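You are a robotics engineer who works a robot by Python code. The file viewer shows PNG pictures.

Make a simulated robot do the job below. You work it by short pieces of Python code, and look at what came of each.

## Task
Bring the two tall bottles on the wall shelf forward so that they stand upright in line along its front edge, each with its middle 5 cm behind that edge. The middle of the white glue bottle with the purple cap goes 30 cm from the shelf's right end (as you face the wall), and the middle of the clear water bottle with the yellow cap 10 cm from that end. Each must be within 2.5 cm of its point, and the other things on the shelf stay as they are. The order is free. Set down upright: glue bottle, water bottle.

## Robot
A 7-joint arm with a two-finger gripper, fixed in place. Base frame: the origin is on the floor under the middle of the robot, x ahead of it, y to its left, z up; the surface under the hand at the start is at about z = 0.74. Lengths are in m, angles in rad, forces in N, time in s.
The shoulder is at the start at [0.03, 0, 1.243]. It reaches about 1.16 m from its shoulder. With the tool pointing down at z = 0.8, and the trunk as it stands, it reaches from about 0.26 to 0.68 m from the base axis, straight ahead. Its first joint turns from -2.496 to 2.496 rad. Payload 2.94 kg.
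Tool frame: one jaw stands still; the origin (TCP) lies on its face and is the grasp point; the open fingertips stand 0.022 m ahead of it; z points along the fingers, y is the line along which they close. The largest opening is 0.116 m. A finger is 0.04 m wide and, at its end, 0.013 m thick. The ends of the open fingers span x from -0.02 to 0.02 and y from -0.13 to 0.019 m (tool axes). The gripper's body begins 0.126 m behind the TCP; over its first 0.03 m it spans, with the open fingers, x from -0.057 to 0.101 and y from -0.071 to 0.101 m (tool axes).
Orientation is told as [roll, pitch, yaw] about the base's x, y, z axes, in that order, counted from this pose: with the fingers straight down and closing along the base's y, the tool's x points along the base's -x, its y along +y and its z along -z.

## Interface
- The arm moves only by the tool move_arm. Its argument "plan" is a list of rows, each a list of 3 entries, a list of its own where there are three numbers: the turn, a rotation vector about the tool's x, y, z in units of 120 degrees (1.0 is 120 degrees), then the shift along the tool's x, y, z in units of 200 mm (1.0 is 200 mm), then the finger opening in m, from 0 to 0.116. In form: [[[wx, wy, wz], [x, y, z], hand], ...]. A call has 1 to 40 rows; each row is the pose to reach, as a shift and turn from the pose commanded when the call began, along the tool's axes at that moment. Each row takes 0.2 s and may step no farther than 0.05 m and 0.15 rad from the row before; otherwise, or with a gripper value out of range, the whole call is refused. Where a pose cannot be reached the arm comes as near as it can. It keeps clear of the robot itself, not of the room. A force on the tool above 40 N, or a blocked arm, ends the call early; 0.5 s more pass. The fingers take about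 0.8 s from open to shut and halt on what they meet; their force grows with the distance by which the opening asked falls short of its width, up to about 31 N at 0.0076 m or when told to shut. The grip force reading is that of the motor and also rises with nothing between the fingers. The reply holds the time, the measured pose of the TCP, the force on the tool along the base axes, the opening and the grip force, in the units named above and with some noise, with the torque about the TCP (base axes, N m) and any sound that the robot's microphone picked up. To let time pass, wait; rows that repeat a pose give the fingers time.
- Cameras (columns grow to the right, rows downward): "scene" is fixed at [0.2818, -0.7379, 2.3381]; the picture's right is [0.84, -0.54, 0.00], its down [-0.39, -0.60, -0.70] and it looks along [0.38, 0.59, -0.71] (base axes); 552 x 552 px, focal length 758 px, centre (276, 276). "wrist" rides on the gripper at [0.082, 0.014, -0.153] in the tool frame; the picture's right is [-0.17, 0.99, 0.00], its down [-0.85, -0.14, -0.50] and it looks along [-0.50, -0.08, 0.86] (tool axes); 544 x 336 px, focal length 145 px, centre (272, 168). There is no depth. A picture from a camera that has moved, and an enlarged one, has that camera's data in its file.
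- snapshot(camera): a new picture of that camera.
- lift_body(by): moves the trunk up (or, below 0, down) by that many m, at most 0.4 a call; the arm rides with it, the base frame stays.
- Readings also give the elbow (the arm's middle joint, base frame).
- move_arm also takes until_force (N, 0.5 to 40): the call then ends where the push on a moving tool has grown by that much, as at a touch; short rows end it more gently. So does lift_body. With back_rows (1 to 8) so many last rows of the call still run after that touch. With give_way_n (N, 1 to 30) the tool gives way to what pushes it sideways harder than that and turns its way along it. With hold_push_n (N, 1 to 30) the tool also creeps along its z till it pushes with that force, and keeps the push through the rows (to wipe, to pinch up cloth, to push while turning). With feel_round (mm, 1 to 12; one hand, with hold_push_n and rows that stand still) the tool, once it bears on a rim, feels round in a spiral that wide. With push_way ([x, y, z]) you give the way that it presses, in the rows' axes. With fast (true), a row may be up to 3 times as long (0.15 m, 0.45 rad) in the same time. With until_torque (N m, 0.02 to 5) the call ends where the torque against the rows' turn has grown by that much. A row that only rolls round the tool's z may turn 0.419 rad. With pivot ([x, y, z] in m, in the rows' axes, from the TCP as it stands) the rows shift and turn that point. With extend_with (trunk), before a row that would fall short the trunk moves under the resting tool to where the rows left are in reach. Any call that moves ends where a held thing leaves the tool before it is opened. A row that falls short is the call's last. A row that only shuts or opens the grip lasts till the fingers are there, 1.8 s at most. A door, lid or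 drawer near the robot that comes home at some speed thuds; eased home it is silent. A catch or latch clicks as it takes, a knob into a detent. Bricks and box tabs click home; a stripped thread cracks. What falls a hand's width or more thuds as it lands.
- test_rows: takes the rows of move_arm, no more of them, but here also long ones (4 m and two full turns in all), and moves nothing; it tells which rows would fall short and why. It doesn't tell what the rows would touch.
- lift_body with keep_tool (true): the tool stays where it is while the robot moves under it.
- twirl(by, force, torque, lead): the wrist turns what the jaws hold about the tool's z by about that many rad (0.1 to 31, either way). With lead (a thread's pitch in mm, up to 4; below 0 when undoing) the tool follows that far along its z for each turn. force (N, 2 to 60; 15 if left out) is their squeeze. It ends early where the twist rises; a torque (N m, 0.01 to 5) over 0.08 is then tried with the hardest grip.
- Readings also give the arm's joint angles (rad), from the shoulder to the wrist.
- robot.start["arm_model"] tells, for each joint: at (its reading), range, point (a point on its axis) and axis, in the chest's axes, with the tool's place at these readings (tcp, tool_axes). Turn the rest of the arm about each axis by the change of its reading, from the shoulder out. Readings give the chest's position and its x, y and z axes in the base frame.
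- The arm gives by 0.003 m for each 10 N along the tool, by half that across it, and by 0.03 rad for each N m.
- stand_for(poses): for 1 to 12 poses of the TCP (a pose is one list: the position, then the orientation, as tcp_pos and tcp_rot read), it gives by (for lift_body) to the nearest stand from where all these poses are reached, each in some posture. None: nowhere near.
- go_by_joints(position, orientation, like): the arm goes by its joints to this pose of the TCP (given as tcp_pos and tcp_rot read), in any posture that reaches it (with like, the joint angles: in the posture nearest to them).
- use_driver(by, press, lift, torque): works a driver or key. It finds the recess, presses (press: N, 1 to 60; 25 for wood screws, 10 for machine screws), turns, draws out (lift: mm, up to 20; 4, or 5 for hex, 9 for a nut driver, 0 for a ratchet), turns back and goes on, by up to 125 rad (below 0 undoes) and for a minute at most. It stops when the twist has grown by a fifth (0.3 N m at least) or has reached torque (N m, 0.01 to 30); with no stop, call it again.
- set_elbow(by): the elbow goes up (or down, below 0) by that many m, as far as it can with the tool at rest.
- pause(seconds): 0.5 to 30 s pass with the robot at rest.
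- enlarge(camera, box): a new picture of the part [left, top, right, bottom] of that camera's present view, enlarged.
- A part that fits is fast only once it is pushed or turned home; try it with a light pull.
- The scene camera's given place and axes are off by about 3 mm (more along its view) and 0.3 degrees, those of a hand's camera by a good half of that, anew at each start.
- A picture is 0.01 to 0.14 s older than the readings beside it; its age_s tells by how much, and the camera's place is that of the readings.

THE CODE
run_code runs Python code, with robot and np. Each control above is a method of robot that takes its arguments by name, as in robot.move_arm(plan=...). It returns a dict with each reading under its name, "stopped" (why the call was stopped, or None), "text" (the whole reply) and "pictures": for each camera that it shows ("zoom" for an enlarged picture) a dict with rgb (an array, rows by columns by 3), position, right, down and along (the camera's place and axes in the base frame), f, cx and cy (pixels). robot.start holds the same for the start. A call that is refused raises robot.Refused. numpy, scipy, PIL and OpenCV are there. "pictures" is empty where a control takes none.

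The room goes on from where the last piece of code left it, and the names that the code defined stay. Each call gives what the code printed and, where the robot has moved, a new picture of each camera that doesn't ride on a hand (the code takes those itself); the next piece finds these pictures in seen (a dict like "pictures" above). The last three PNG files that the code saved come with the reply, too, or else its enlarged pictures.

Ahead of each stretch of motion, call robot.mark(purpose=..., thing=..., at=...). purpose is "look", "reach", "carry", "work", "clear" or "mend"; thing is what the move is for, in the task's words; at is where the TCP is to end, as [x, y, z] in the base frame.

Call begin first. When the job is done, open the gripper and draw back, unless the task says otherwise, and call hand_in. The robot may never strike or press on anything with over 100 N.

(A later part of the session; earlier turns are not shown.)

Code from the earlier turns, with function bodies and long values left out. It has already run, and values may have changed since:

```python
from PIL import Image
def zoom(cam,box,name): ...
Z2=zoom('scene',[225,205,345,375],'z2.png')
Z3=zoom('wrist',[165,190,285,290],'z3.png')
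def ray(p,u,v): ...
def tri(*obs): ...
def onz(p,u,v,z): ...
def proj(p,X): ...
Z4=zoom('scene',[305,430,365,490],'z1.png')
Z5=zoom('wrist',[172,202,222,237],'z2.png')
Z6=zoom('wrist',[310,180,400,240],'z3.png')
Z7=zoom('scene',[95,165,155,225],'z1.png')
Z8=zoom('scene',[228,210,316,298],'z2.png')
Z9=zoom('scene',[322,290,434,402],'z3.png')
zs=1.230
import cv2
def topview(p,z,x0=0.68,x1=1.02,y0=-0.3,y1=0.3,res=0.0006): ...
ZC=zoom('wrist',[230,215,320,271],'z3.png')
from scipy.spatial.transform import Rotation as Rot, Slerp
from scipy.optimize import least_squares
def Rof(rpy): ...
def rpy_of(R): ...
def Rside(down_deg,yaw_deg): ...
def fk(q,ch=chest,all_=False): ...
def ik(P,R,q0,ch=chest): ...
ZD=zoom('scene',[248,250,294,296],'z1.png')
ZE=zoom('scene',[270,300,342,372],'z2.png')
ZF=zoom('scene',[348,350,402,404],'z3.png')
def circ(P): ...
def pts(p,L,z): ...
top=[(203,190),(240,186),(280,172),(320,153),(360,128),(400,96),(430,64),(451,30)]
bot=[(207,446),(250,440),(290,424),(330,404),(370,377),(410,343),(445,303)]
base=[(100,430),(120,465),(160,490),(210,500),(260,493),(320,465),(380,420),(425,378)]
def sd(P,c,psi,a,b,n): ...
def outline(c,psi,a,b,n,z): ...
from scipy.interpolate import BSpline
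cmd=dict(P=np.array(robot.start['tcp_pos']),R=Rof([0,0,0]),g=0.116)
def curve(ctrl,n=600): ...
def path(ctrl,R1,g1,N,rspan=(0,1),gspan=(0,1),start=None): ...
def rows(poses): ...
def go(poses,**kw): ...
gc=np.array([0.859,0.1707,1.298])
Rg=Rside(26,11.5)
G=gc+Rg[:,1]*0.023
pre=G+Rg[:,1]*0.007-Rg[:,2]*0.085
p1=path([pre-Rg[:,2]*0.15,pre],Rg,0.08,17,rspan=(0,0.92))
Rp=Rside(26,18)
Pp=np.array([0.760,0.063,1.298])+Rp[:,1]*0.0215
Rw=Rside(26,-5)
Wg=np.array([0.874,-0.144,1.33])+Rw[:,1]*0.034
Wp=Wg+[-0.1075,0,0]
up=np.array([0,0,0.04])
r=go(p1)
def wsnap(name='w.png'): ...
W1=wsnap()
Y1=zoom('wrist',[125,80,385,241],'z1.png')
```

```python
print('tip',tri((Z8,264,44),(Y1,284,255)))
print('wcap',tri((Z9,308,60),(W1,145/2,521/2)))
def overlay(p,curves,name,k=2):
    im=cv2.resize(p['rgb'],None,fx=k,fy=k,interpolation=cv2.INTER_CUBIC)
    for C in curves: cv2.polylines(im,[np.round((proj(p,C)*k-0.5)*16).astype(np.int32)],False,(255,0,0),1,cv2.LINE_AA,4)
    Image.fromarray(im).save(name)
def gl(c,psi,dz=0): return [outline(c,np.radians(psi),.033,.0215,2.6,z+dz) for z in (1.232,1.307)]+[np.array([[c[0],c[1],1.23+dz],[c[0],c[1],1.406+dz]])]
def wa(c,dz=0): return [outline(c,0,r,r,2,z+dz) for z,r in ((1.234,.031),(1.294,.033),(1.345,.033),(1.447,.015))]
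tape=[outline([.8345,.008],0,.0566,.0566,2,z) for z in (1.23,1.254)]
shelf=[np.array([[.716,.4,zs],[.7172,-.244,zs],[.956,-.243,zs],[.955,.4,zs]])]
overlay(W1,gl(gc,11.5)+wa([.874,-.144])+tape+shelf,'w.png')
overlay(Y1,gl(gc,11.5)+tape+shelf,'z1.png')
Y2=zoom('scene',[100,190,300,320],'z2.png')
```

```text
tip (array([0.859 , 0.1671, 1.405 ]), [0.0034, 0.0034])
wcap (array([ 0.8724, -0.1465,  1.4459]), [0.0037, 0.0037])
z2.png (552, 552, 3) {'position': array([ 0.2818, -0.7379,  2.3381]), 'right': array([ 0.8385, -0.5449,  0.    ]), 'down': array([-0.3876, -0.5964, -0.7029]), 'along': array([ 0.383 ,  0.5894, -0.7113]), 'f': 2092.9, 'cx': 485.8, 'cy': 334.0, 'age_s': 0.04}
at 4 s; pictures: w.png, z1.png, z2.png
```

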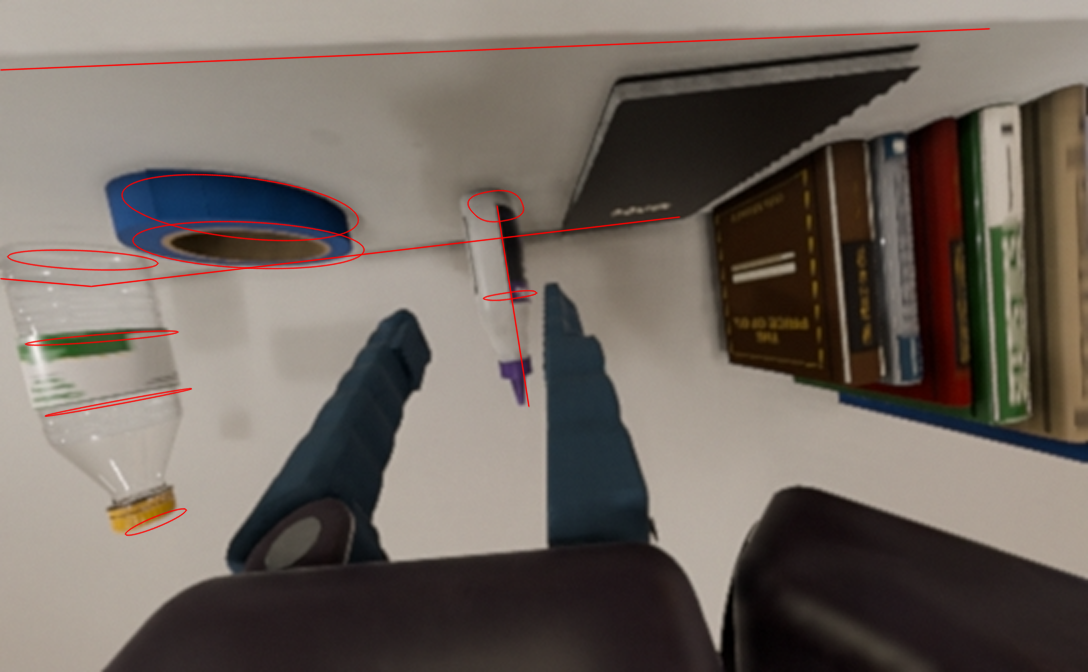

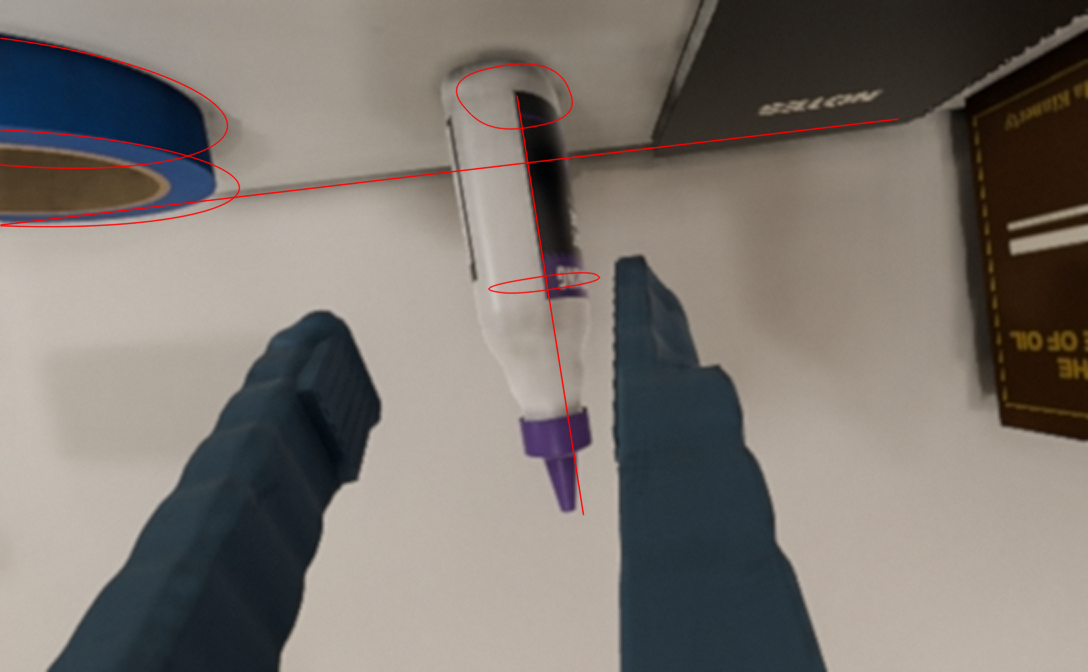

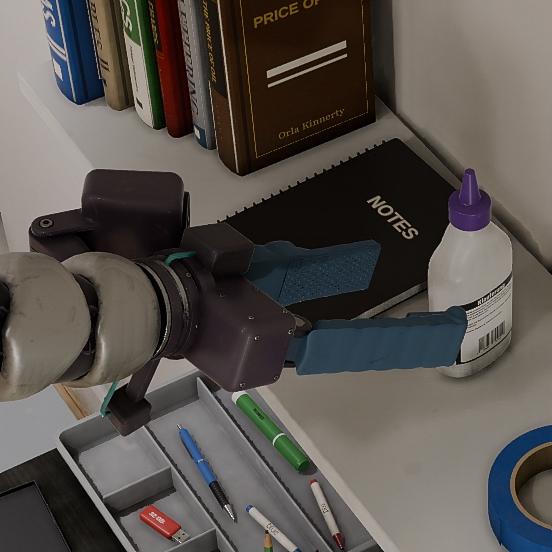

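```python
Pm=np.array(r['tcp_pos']);Rm=Rof(r['tcp_rot'])
face=lambda P,R:[np.array([P+R@v for v in ([-.02,0,-.05],[-.02,0,.022],[.02,0,.022],[.02,0,-.05])])]
Y3=zoom('scene',[190,225,280,315],'z2.png')
overlay(Y3,face(Pm,Rm),'z2.png')
overlay(Y1,face(Pm,Rm),'z1.png')
```

```text
z2.png (552, 552, 3) {'position': array([ 0.2818, -0.7379,  2.3381]), 'right': array([ 0.8385, -0.5449,  0.    ]), 'down': array([-0.3876, -0.5964, -0.7029]), 'along': array([ 0.383 ,  0.5894, -0.7113]), 'f': 4650.9, 'cx': 527.5, 'cy': 312.8, 'age_s': 0.04}
at 4 s; pictures: z2.png, z1.png
```

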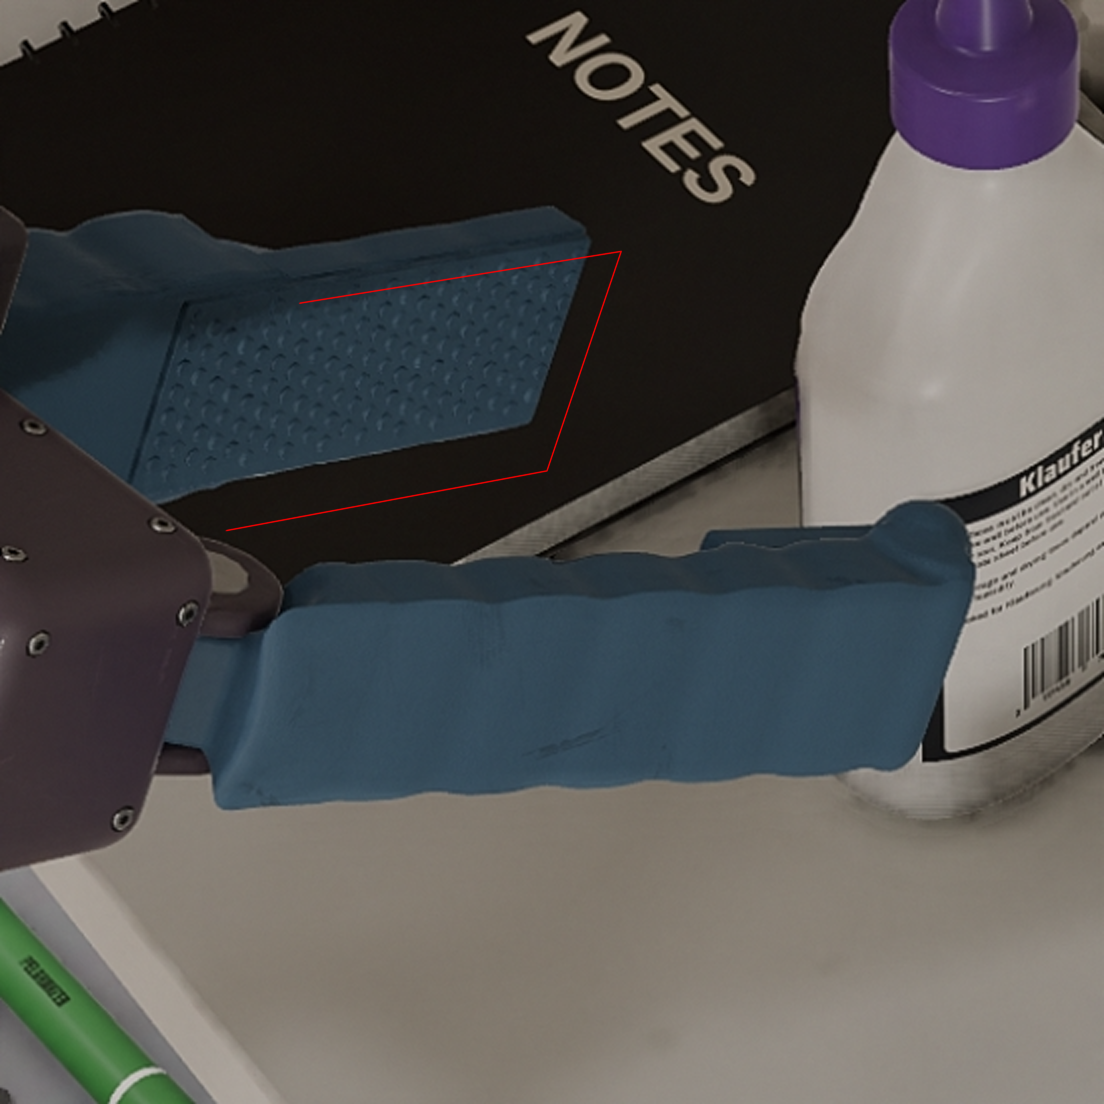

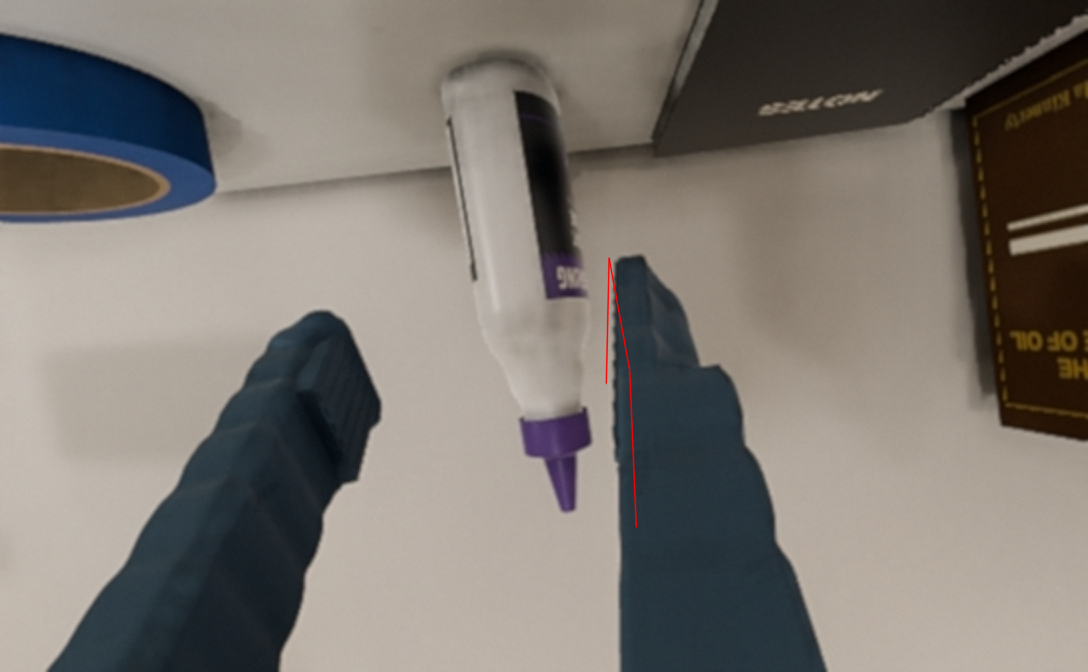

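```python
def fix(p,du=-0.0028,dv=-0.0032):
    q=dict(p);q['cx']=p['cx']+du*p['f'];q['cy']=p['cy']+dv*p['f'];return q
print('tip',tri((fix(Z8),264,44),(Y1,284,255)), tri((fix(Z8),264,44),(ZC,262,305)))
print('wcap',tri((fix(Z9),308,60),(W1,145/2,521/2)))
print('corner',tri((fix(Z4),273,345),(Z5,122,144)))
print('far corner',tri((fix(Z7),104,151),(Z6,434,66)))
print('tape',tri((fix(Z2),346,409),(Z3,318,140)))
print('nb corner',tri((fix(Z2),5,265),(W1,617/2,79/2)))
for z in (1.224,1.226,1.228,1.23):
    print(z,'edge wrist',pts(W1,[(10,28.3),(272,19),(500,10.5)],z)[:,:2].round(4).tolist(),'scene',onz(fix(Z4),273,345,z).round(4),onz(fix(Z7),104,151,z).round(4))
    print('   tape',circ(pts(fix(ZE),[(283,481),(90,405),(150,452),(400,457),(470,400),(500,345)],z)),'water',circ(pts(fix(ZF),[(77,345),(95,395),(140,445),(200,473),(270,483),(340,466),(395,430),(425,385)],z+0.004)),'glue',onz(fix(Z8),264,44,z+0.176).round(4))
```

```text
tip (array([0.8602, 0.1648, 1.4033]), [0.0004, 0.0004]) (array([0.8596, 0.1645, 1.4026]), [0.0013, 0.0013])
wcap (array([ 0.8738, -0.1502,  1.4456]), [0.0018, 0.0018])
corner (array([ 0.7186, -0.2482,  1.2272]), [0.0009, 0.0009])
far corner (array([0.7179, 0.6558, 1.2226]), [0.0004, 0.0004])
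tape (array([0.8346, 0.0013, 1.2512]), [0.0014, 0.0014])
nb corner (array([0.7364, 0.2301, 1.2277]), [0.0006, 0.0006])
1.224 edge wrist [[0.7193, 0.0269], [0.7193, 0.1941], [0.719, 0.4127]] scene [ 0.7208 -0.2463  1.224 ] [0.7176 0.6546 1.224 ]
   tape (array([0.837 , 0.0052, 0.0569]), np.float64(0.0003)) water (array([ 0.8775, -0.1472,  0.031 ]), np.float64(0.0005)) glue [0.8623 0.1685 1.4   ]
1.226 edge wrist [[0.7171, 0.0295], [0.7172, 0.1935], [0.7168, 0.408]] scene [ 0.72   -0.2472  1.226 ] [0.7168 0.6521 1.226 ]
   tape (array([0.836 , 0.0038, 0.0568]), np.float64(0.0003)) water (array([ 0.8764, -0.1483,  0.0309]), np.float64(0.0005)) glue [0.8611 0.1666 1.402 ]
1.228 edge wrist [[0.7149, 0.0321], [0.715, 0.1929], [0.7146, 0.4032]] scene [ 0.7192 -0.2481  1.228 ] [0.716  0.6496 1.228 ]
   tape (array([0.835 , 0.0025, 0.0567]), np.float64(0.0003)) water (array([ 0.8753, -0.1493,  0.0308]), np.float64(0.0005)) glue [0.8598 0.1646 1.404 ]
1.23 edge wrist [[0.7127, 0.0347], [0.7128, 0.1923], [0.7125, 0.3984]] scene [ 0.7184 -0.2489  1.23  ] [0.7152 0.6471 1.23  ]
   tape (array([0.834 , 0.0012, 0.0566]), np.float64(0.0003)) water (array([ 0.8742, -0.1504,  0.0308]), np.float64(0.0005)) glue [0.8586 0.1627 1.406 ]
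at 4 s; pictures: none, as the robot has not moved
```

```python
zs=1.2265
gc=np.array([0.860,0.165,1.296])
G=gc+Rg[:,1]*0.0215
robot.mark(purpose='reach',thing='white glue bottle with the purple cap',at=G.round(4).tolist())
p2=path([G+Rg[:,1]*0.007-Rg[:,2]*0.02,G],Rg,0.068,7)
p2+=[(G,Rg,0.052),(G,Rg,0.044),(G,Rg,0.035)]
r=go(p2)
W2=wsnap()
Y4=zoom('scene',[190,195,320,325],'z1.png')
```

```text
t: 8.1
tcp_pos: [0.8532, 0.185, 1.2964]
tcp_rot: [0.001, -1.111, 0.201]
force: [0.5, -0.5, 0.1]
mean force: [-0.02, -0.02, -0.05]
torque: [0.03, 0.01, -0.04]
finger_gap: 0.0405
grip_force: 17.9
joint angles: [0.04, 0.274, -0.278, 0.358, -0.014, -0.091, 0.422]
elbow: [0.4098, 0.1178, 1.5734]
joints allow a turn about the tool's z of: [4.363, -4.363]
trunk travel left (down, up): [-0.422, 0.068]
chest position: [0.0034, 0.0003, 1.3285]
chest axes: [[1.0, 0.0, -0.0022], [0.0, 1.0, -0.0006], [0.0022, 0.0006, 1.0]]
cmd [0.8557 0.1861 1.296 ] [-0.    -1.117  0.201]
z1.png (552, 552, 3) {'position': array([ 0.2818, -0.7379,  2.3381]), 'right': array([ 0.8385, -0.5449,  0.    ]), 'down': array([-0.3876, -0.5964, -0.7029]), 'along': array([ 0.383 ,  0.5894, -0.7113]), 'f': 3219.9, 'cx': 365.2, 'cy': 343.9, 'age_s': 0.051}
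at 8 s; pictures: scene, w.png, z1.png
```

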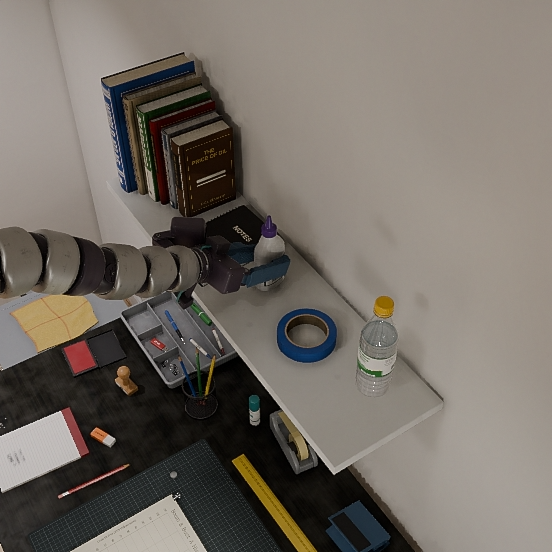

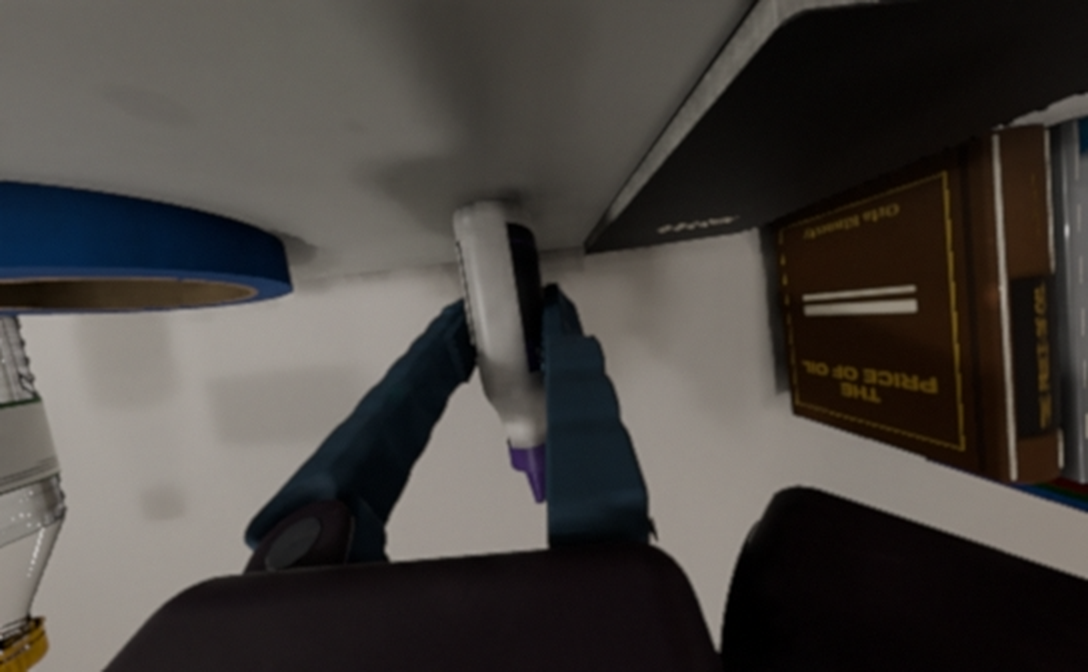

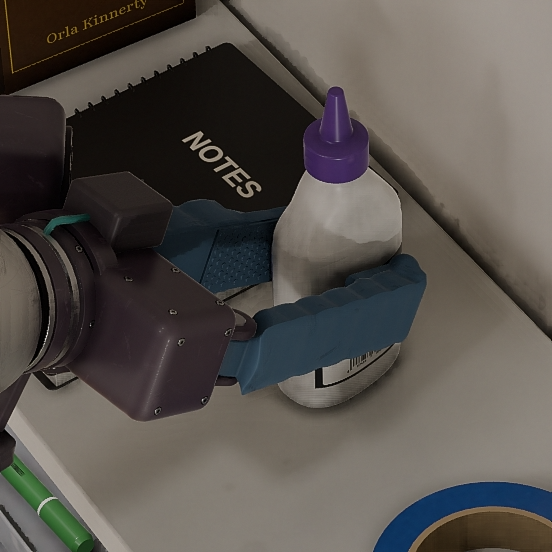

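```python
tip=tri((fix(Y4),335,91),(W2,541/2,501/2));print(tip)
Pm=np.array(r['tcp_pos']);Rm=Rof(r['tcp_rot'])
off=Rm.T@(np.array([0.859,0.165,Pm[2]])-Pm)
Rp=Rside(26,18)
Pp=np.array([0.7625,0.0595,1.296])-Rp@off
robot.mark(purpose='carry',thing='white glue bottle with the purple cap',at=Pp.round(4).tolist())
U=np.array([0,0,1.])
p3=path([G+U*0.045,Pp+U*0.055,Pp+U*0.012],Rp,0.035,10,rspan=(0.1,0.85))
r=go(p3)
W3=wsnap()
Y5=zoom('scene',[190,240,345,395],'z1.png')
```

```text
(array([0.8584, 0.1671, 1.4047]), [0.0004, 0.0004])
t: 11.2
tcp_pos: [0.75, 0.0774, 1.3094]
tcp_rot: [-0.001, -1.115, 0.317]
force: [1.0, 0.7, -2.1]
torque: [0.02, 0.06, 0.01]
finger_gap: 0.0405
grip_force: 18.2
joint angles: [0.054, 0.185, -0.033, 0.513, -0.553, -0.218, 0.354]
elbow: [0.3603, -0.0031, 1.6337]
joints allow a turn about the tool's z of: [4.189, -4.189]
trunk travel left (down, up): [-0.422, 0.068]
chest position: [0.0038, 0.0002, 1.3275]
chest axes: [[1.0, 0.0, -0.002], [0.0, 1.0, -0.0001], [0.002, 0.0001, 1.0]]
cmd [0.7545 0.0787 1.308 ] [ 0.    -1.117  0.314]
z1.png (552, 552, 3) {'position': array([ 0.2818, -0.7379,  2.3381]), 'right': array([ 0.8385, -0.5449,  0.    ]), 'down': array([-0.3876, -0.5964, -0.7029]), 'along': array([ 0.383 ,  0.5894, -0.7113]), 'f': 2700.5, 'cx': 306.3, 'cy': 128.2, 'age_s': 0.032}
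at 11 s; pictures: scene, w.png, z1.png
```

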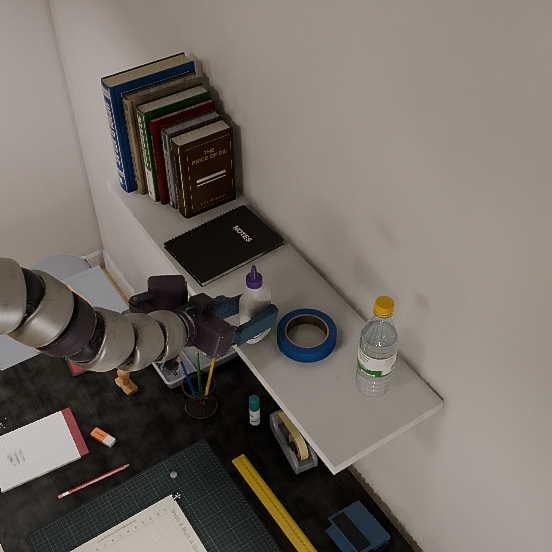

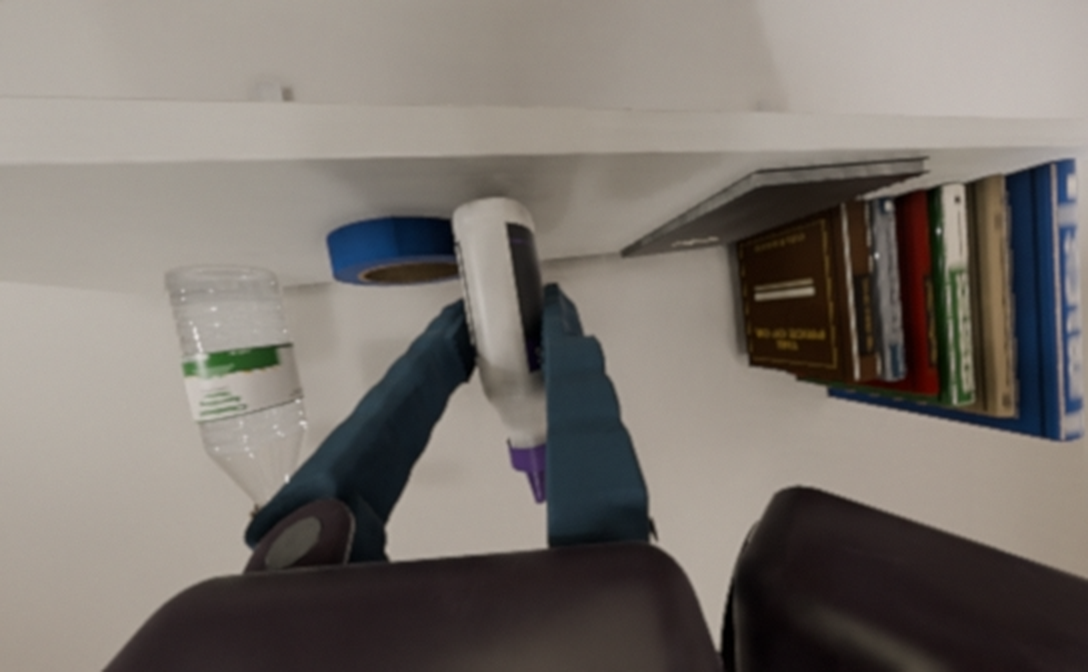

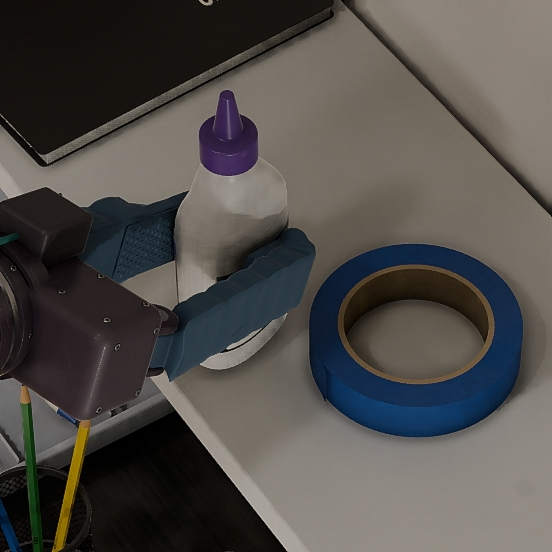

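```python
print(tri((fix(Y5),227,94),(W3,541/2,501/2)))
Pm=np.array(r['tcp_pos']);Rm=Rof(r['tcp_rot']);c=Pm+Rm@off;print(c)
def gl(c,psi,dz=0): return [outline(c,np.radians(psi),.033,.0215,2.6,zs+z+dz) for z in (.003,.077)]+[np.array([[c[0],c[1],zs+dz],[c[0],c[1],zs+.177+dz]])]
def wa(c,dz=0): return [outline(c,0,r,r,2,zs+z+dz) for z,r in ((.004,.031),(.064,.033),(.115,.033),(.218,.015))]
tc=np.array([.8357,.0035])
tape=[outline(tc,0,.0567,.0567,2,z) for z in (zs,zs+.024)]
shelf=[np.array([[.718,.4,zs],[.7195,-.2475,zs],[.958,-.247,zs],[.957,.4,zs]])]
for cc in (c[:2],c[:2]+[.004,.001]):
    print('gap',np.linalg.norm(gl(cc,18)[0][:,:2]-tc,axis=1).min()-.0567)
overlay(fix(Y5),gl(c,18,0.012)+tape+shelf,'z1.png')
overlay(W3,gl(c,18,0.012)+tape+shelf+wa([.876,-.1485]),'w.png')
```

```text
(array([0.7583, 0.0607, 1.4163]), [0.0011, 0.0011])
[0.75804132 0.05819124 1.30942503]
gap 0.010683664829484324
gap 0.008492814404826327
at 11 s; pictures: z1.png, w.png
```

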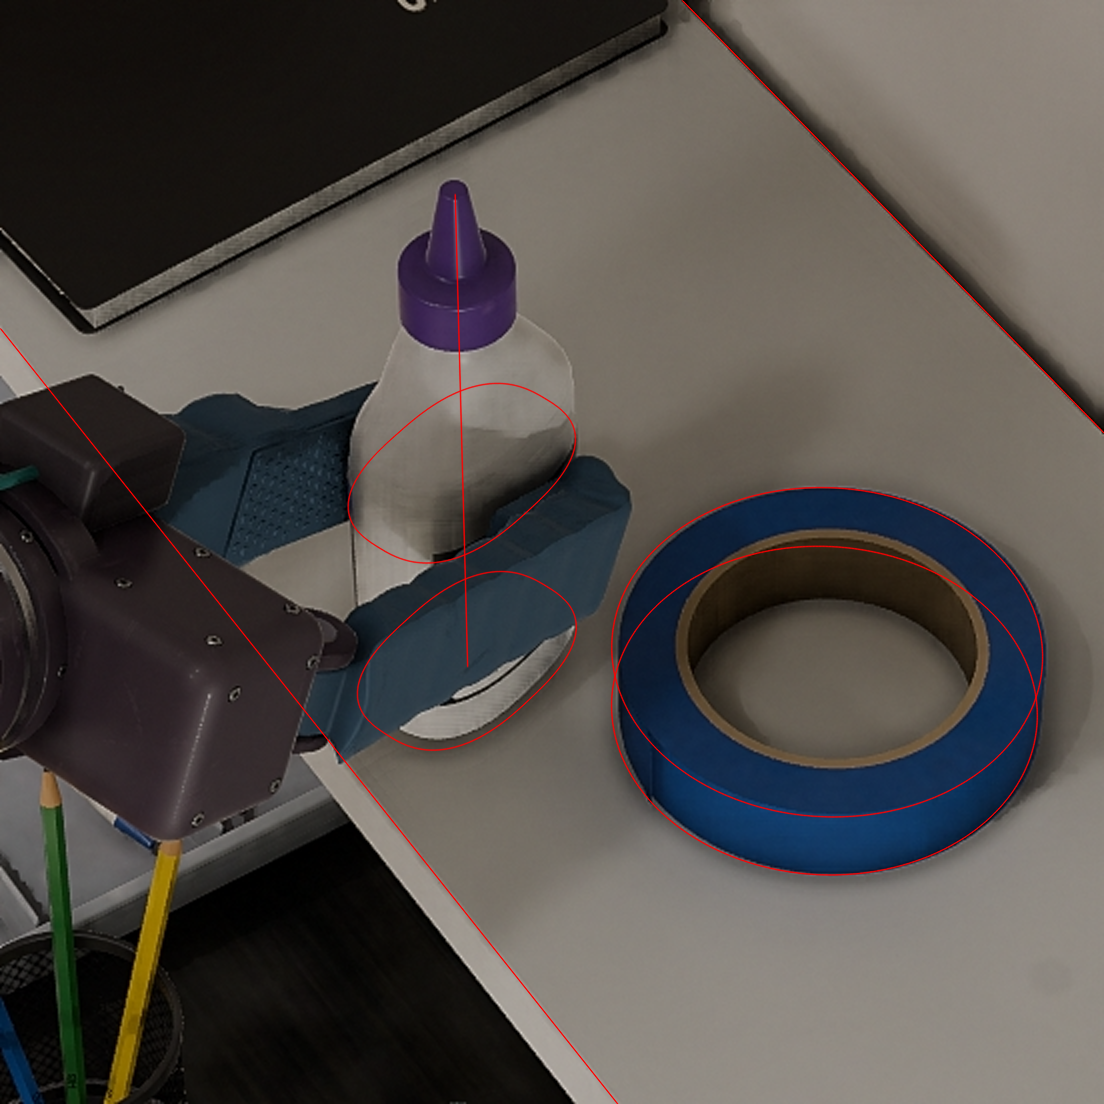

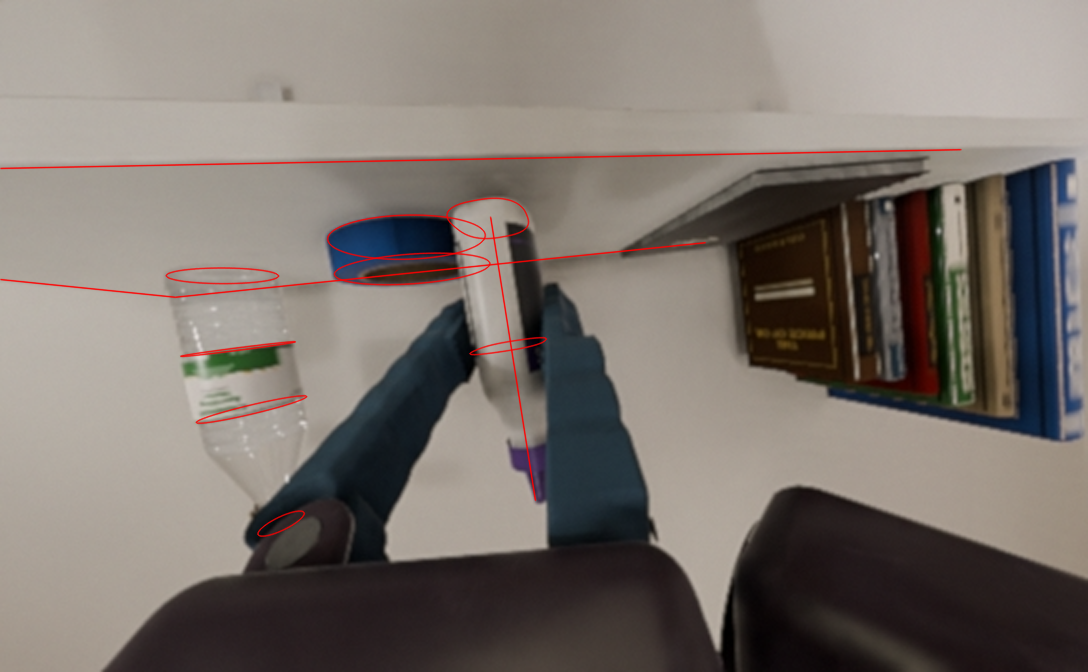

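```python
P0=cmd['P'].copy()
p4=[(P0+np.array(d),Rp,0.035) for d in ([.0025,-.0005,-.004],[.005,-.001,-.008],[.005,-.001,-.011],[.005,-.001,-.013],[.005,-.001,-.0145],[.005,-.001,-.016],[.005,-.001,-.0175])]
robot.mark(purpose='carry',thing='white glue bottle with the purple cap',at=[0.755,0.0765,1.296])
r=go(p4,until_force=3)
W4=wsnap()
```

```text
t: 13.0
tcp_pos: [0.758, 0.0776, 1.2968]
tcp_rot: [-0.002, -1.114, 0.321]
force: [0.7, -0.4, -0.4]
torque: [0.06, 0.03, 0.01]
finger_gap: 0.0405
grip_force: 18.0
joint angles: [0.059, 0.197, -0.042, 0.51, -0.539, -0.225, 0.351]
elbow: [0.3736, -0.0008, 1.6234]
joints allow a turn about the tool's z of: [4.189, -4.189]
trunk travel left (down, up): [-0.422, 0.068]
chest position: [0.0037, 0.0002, 1.3274]
chest axes: [[1.0, 0.0, -0.002], [0.0, 1.0, -0.0001], [0.002, 0.0001, 1.0]]
stopped in row 7: the force on the tool changed by as much as was asked; the commanded pose now lies on the row's line, as far along as the tool got
cmd [0.758  0.0776 1.2968] [-0.002 -1.114  0.321]
at 13 s; pictures: scene, w.png
```

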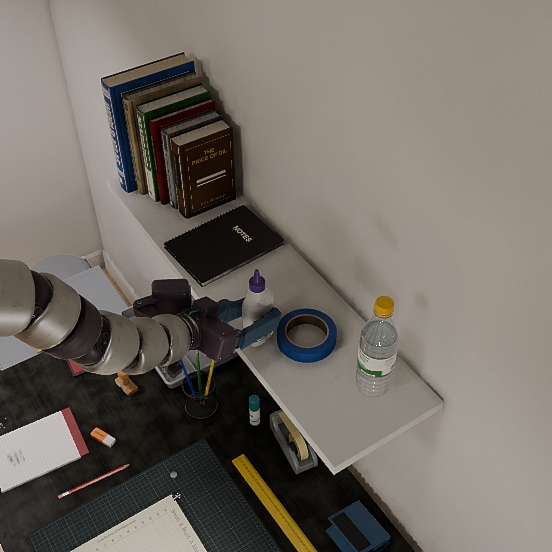

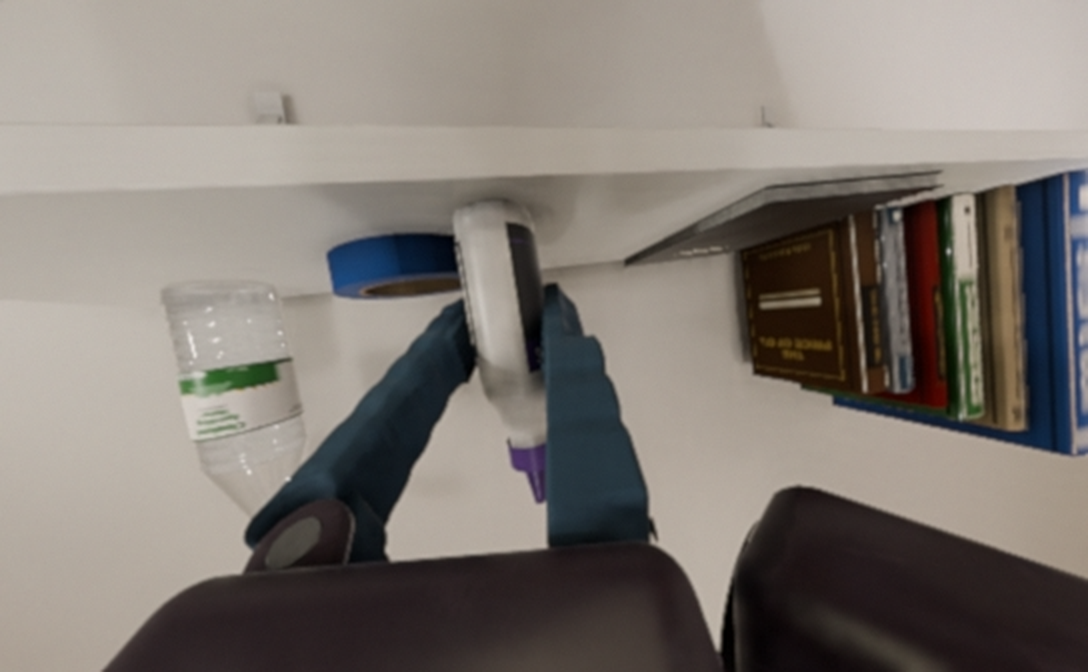

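```python
cmd.update(P=np.array([0.7595,0.0777,1.2962]),R=Rp,g=0.035)
P0=cmd['P'].copy()
back=P0+Rp[:,1]*0.008-Rp[:,2]*0.09
robot.mark(purpose='clear',thing='white glue bottle with the purple cap',at=back.round(4).tolist())
p5=[(P0,Rp,0.047),(P0+Rp[:,1]*0.002,Rp,0.062)]
p5+=path([P0+Rp[:,1]*0.009-Rp[:,2]*0.012,back],Rp,0.085,6,gspan=(0,0.4),start=dict(P=p5[-1][0],R=Rp,g=0.062))
r=go(p5)
W5=wsnap('w5.png')
wc=np.array([0.876,-0.1485,1.323]);Rw=Rside(26,0)
Wg=wc+Rw[:,1]*0.0335
wpre=Wg+Rw[:,1]*0.008-Rw[:,2]*0.10
assert not r['stopped']
robot.mark(purpose='reach',thing='clear water bottle with the yellow cap',at=Wg.round(4).tolist())
p6=path([[0.66,0.03,1.35],[0.68,-0.10,1.385],wpre],Rw,0.10,11,rspan=(0,0.8))
for P,R,g in p6: print(P.round(3),(P+R@[-.02,.019,.022]).round(3))
r=go(p6)
W6=wsnap('w6.png')
Y6=zoom('scene',[200,240,420,460],'z1.png')
```

```text
t: 15.3
tcp_pos: [0.6778, 0.0597, 1.3358]
tcp_rot: [0.0, -1.109, 0.317]
force: [0.9, 0.0, 0.3]
torque: [0.01, 0.02, 0.01]
finger_gap: 0.0853
grip_force: 0.1
joint angles: [0.103, 0.112, -0.047, 0.586, -0.588, -0.248, 0.361]
elbow: [0.2992, -0.0114, 1.6654]
joints allow a turn about the tool's z of: [4.363, -4.189]
trunk travel left (down, up): [-0.422, 0.068]
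chest position: [0.0027, 0.0, 1.3273]
chest axes: [[1.0, 0.0, -0.0015], [0.0, 1.0, 0.0], [0.0015, 0.0, 1.0]]
cmd [0.6801 0.0603 1.3357] [-0.    -1.117  0.314]
[0.678 0.056 1.337] [0.699 0.083 1.346]
[0.674 0.044 1.342] [0.697 0.07  1.35 ]
[0.673 0.024 1.349] [0.696 0.049 1.357]
[ 0.677 -0.003  1.356] [0.701 0.021 1.365]
[ 0.686 -0.032  1.364] [ 0.711 -0.01   1.372]
[ 0.702 -0.061  1.369] [ 0.729 -0.039  1.377]
[ 0.724 -0.084  1.372] [ 0.752 -0.064  1.38 ]
[ 0.748 -0.098  1.371] [ 0.776 -0.079  1.38 ]
[ 0.768 -0.104  1.37 ] [ 0.797 -0.085  1.378]
[ 0.781 -0.107  1.368] [ 0.81  -0.088  1.376]
[ 0.786 -0.107  1.367] [ 0.815 -0.088  1.375]
t: 18.8
tcp_pos: [0.7819, -0.1059, 1.3667]
tcp_rot: [-0.002, -1.117, 0.001]
force: [-0.2, -0.6, 0.8]
torque: [0.02, 0.03, 0.0]
finger_gap: 0.1004
grip_force: 0.0
joint angles: [0.23, 0.175, 0.0, 0.464, -0.55, -0.134, 0.412]
elbow: [0.348, -0.0732, 1.6579]
joints allow a turn about the tool's z of: [4.712, -4.538]
trunk travel left (down, up): [-0.422, 0.068]
chest position: [0.0031, -0.0005, 1.3271]
chest axes: [[1.0, 0.0, -0.0018], [0.0, 1.0, 0.0004], [0.0018, -0.0004, 1.0]]
cmd [ 0.7861 -0.107   1.3668] [-0.    -1.117 -0.   ]
z1.png (552, 552, 3) {'position': array([ 0.2818, -0.7379,  2.3381]), 'right': array([ 0.8385, -0.5449,  0.    ]), 'down': array([-0.3876, -0.5964, -0.7029]), 'along': array([ 0.383 ,  0.5894, -0.7113]), 'f': 1902.7, 'cx': 190.7, 'cy': 90.3, 'age_s': 0.05}
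at 19 s; pictures: scene, w5.png, w6.png, z1.png
```

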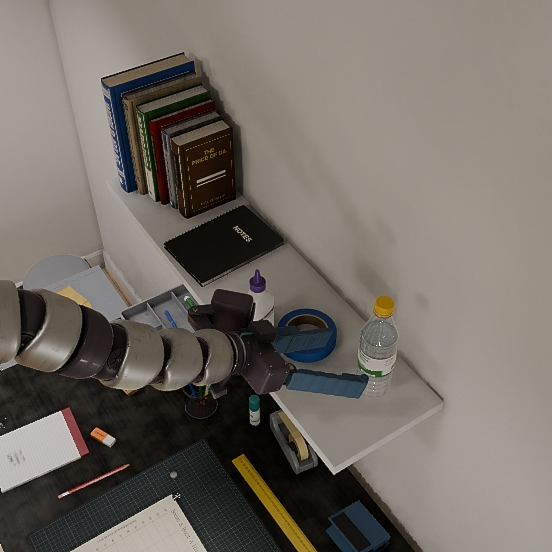

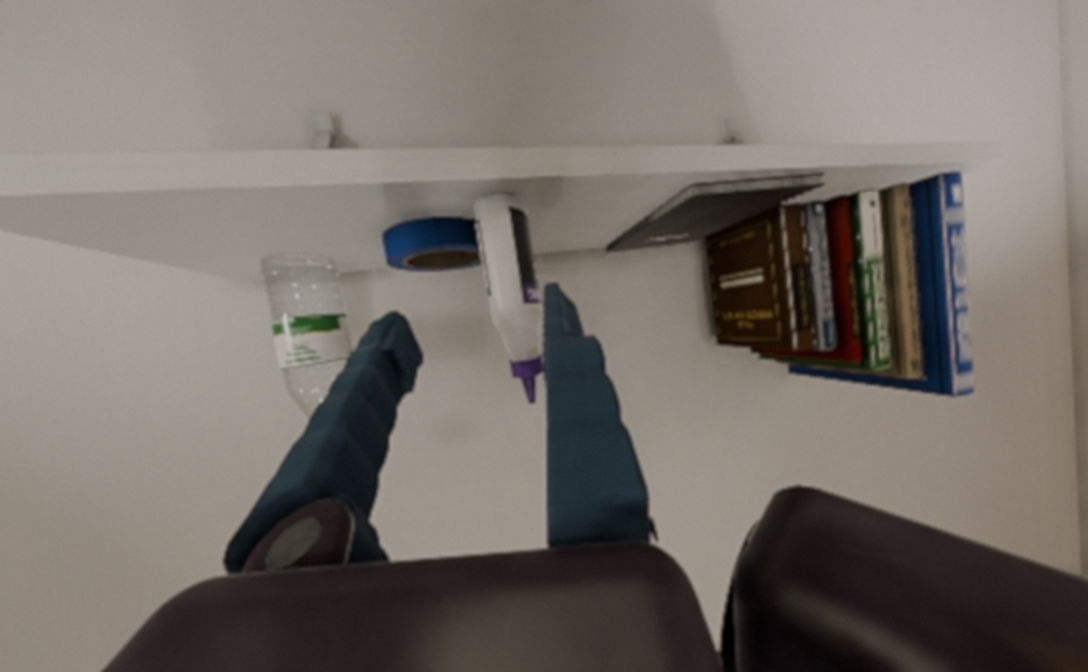

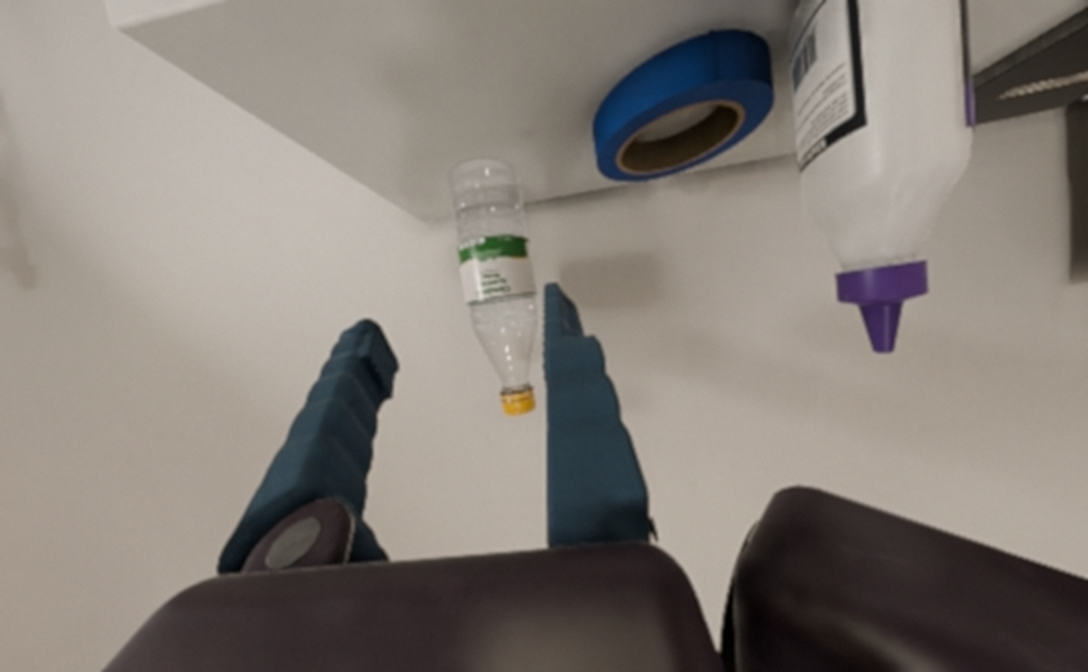

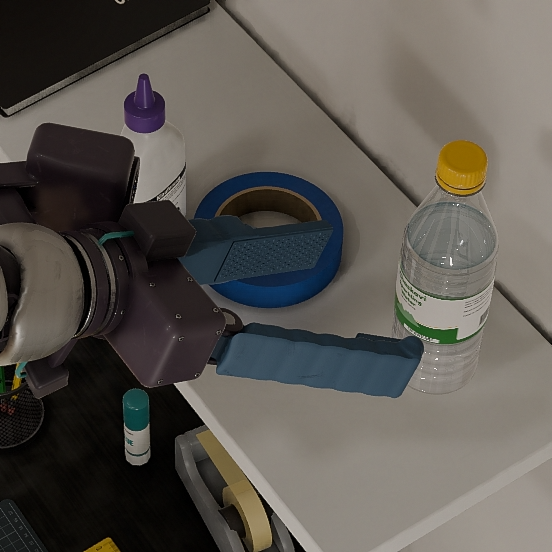

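```python
print('glue tip',tri((fix(Y6),143,76),(W6,883/2,351/2),(W5,531/2,402/2)))
print('corner',tri((fix(Z4),273,345),(W6,123/2,29/2)),onz(W6,123/2,29/2,zs))
Y7=zoom('wrist',[125,60,385,221],'z1.png')
overlay(Y7,wa(wc)+tape+shelf,'z1.png')
# side box of the hand, in tool axes, from two scene views
def intool(p,P,R):
    q=dict(p);q['position']=R.T@(p['position']-P)
    for k in ('right','down','along'): q[k]=R.T@p[k]
    return q
A=intool(fix(Y2),np.array([0.7771,0.1861,1.3357]),Rof([-0.001,-1.114,0.205]))
B=intool(fix(Y6),np.array(r['tcp_pos']),Rof(r['tcp_rot']))
for xx in (-0.02,-0.03,-0.04):
    for cam,uv in ((A,(92,170)),(A,(180,174)),(B,(40,124)),(B,(130,140))):
        o,d=ray(cam,*uv);print(xx,(o+d*(xx-o[0])/d[0]).round(3),end=' ')
    print()
```

```text
glue tip (array([0.7649, 0.0594, 1.402 ]), [0.0009, 0.001, 0.0013])
corner (array([ 0.7191, -0.2474,  1.2256]), [0.0011, 0.0011]) [ 0.71702846 -0.24609752  1.2265    ]
z1.png (336, 544, 3) {'position': array([ 0.6086, -0.0931,  1.3597]), 'right': array([0.0748, 0.9863, 0.147 ]), 'down': array([-0.0787, -0.1411,  0.9868]), 'along': array([ 0.9941, -0.0855,  0.067 ]), 'f': 302.8, 'cx': 307.5, 'cy': 225.4, 'age_s': 0.023}
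-0.02 [-0.02   0.136 -0.131] -0.02 [-0.02   0.118 -0.066] -0.02 [-0.02   0.127 -0.142] -0.02 [-0.02   0.105 -0.082] 
-0.03 [-0.03   0.119 -0.147] -0.03 [-0.03   0.102 -0.083] -0.03 [-0.03   0.115 -0.153] -0.03 [-0.03   0.093 -0.094] 
-0.04 [-0.04   0.103 -0.162] -0.04 [-0.04   0.087 -0.1  ] -0.04 [-0.04   0.103 -0.165] -0.04 [-0.04   0.082 -0.107]
at 19 s; pictures: z1.png
```

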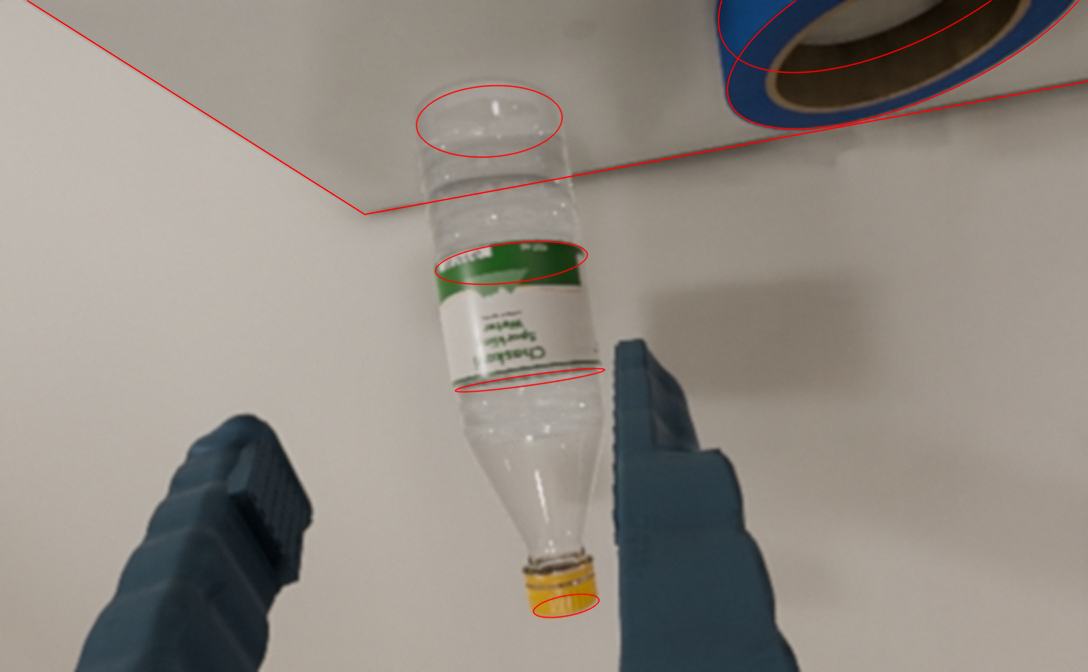

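```python
Wg=np.array([0.882,-0.1168,1.321])
robot.mark(purpose='reach',thing='clear water bottle with the yellow cap',at=Wg.round(4).tolist())
p7=path([Wg+Rw[:,1]*0.009-Rw[:,2]*0.015,Wg],Rw,0.09,7)
p7+=[(Wg,Rw,0.075),(Wg,Rw,0.066),(Wg,Rw,0.057)]
r=go(p7)
W7=wsnap()
Y8=zoom('scene',[240,255,420,435],'z1.png')
```

```text
t: 22.9
tcp_pos: [0.8803, -0.1182, 1.3205]
tcp_rot: [0.009, -1.115, -0.006]
force: [0.2, -0.5, -0.2]
mean force: [0.05, -0.41, 0.09]
torque: [0.02, -0.08, 0.0]
finger_gap: 0.0618
grip_force: 18.1
joint angles: [0.124, 0.283, 0.084, 0.344, -0.791, -0.082, 0.567]
elbow: [0.425, -0.0925, 1.591]
joints allow a turn about the tool's z of: [2.443, -4.887]
trunk travel left (down, up): [-0.422, 0.068]
chest position: [0.0035, -0.0018, 1.3282]
chest axes: [[1.0, 0.0, -0.0023], [0.0, 1.0, 0.0006], [0.0023, -0.0006, 1.0]]
cmd [ 0.882  -0.1168  1.321 ] [ 0.    -1.117  0.   ]
z1.png (552, 552, 3) {'position': array([ 0.2818, -0.7379,  2.3381]), 'right': array([ 0.8385, -0.5449,  0.    ]), 'down': array([-0.3876, -0.5964, -0.7029]), 'along': array([ 0.383 ,  0.5894, -0.7113]), 'f': 2325.5, 'cx': 110.4, 'cy': 64.4, 'age_s': 0.036}
at 23 s; pictures: scene, w.png, z1.png
```

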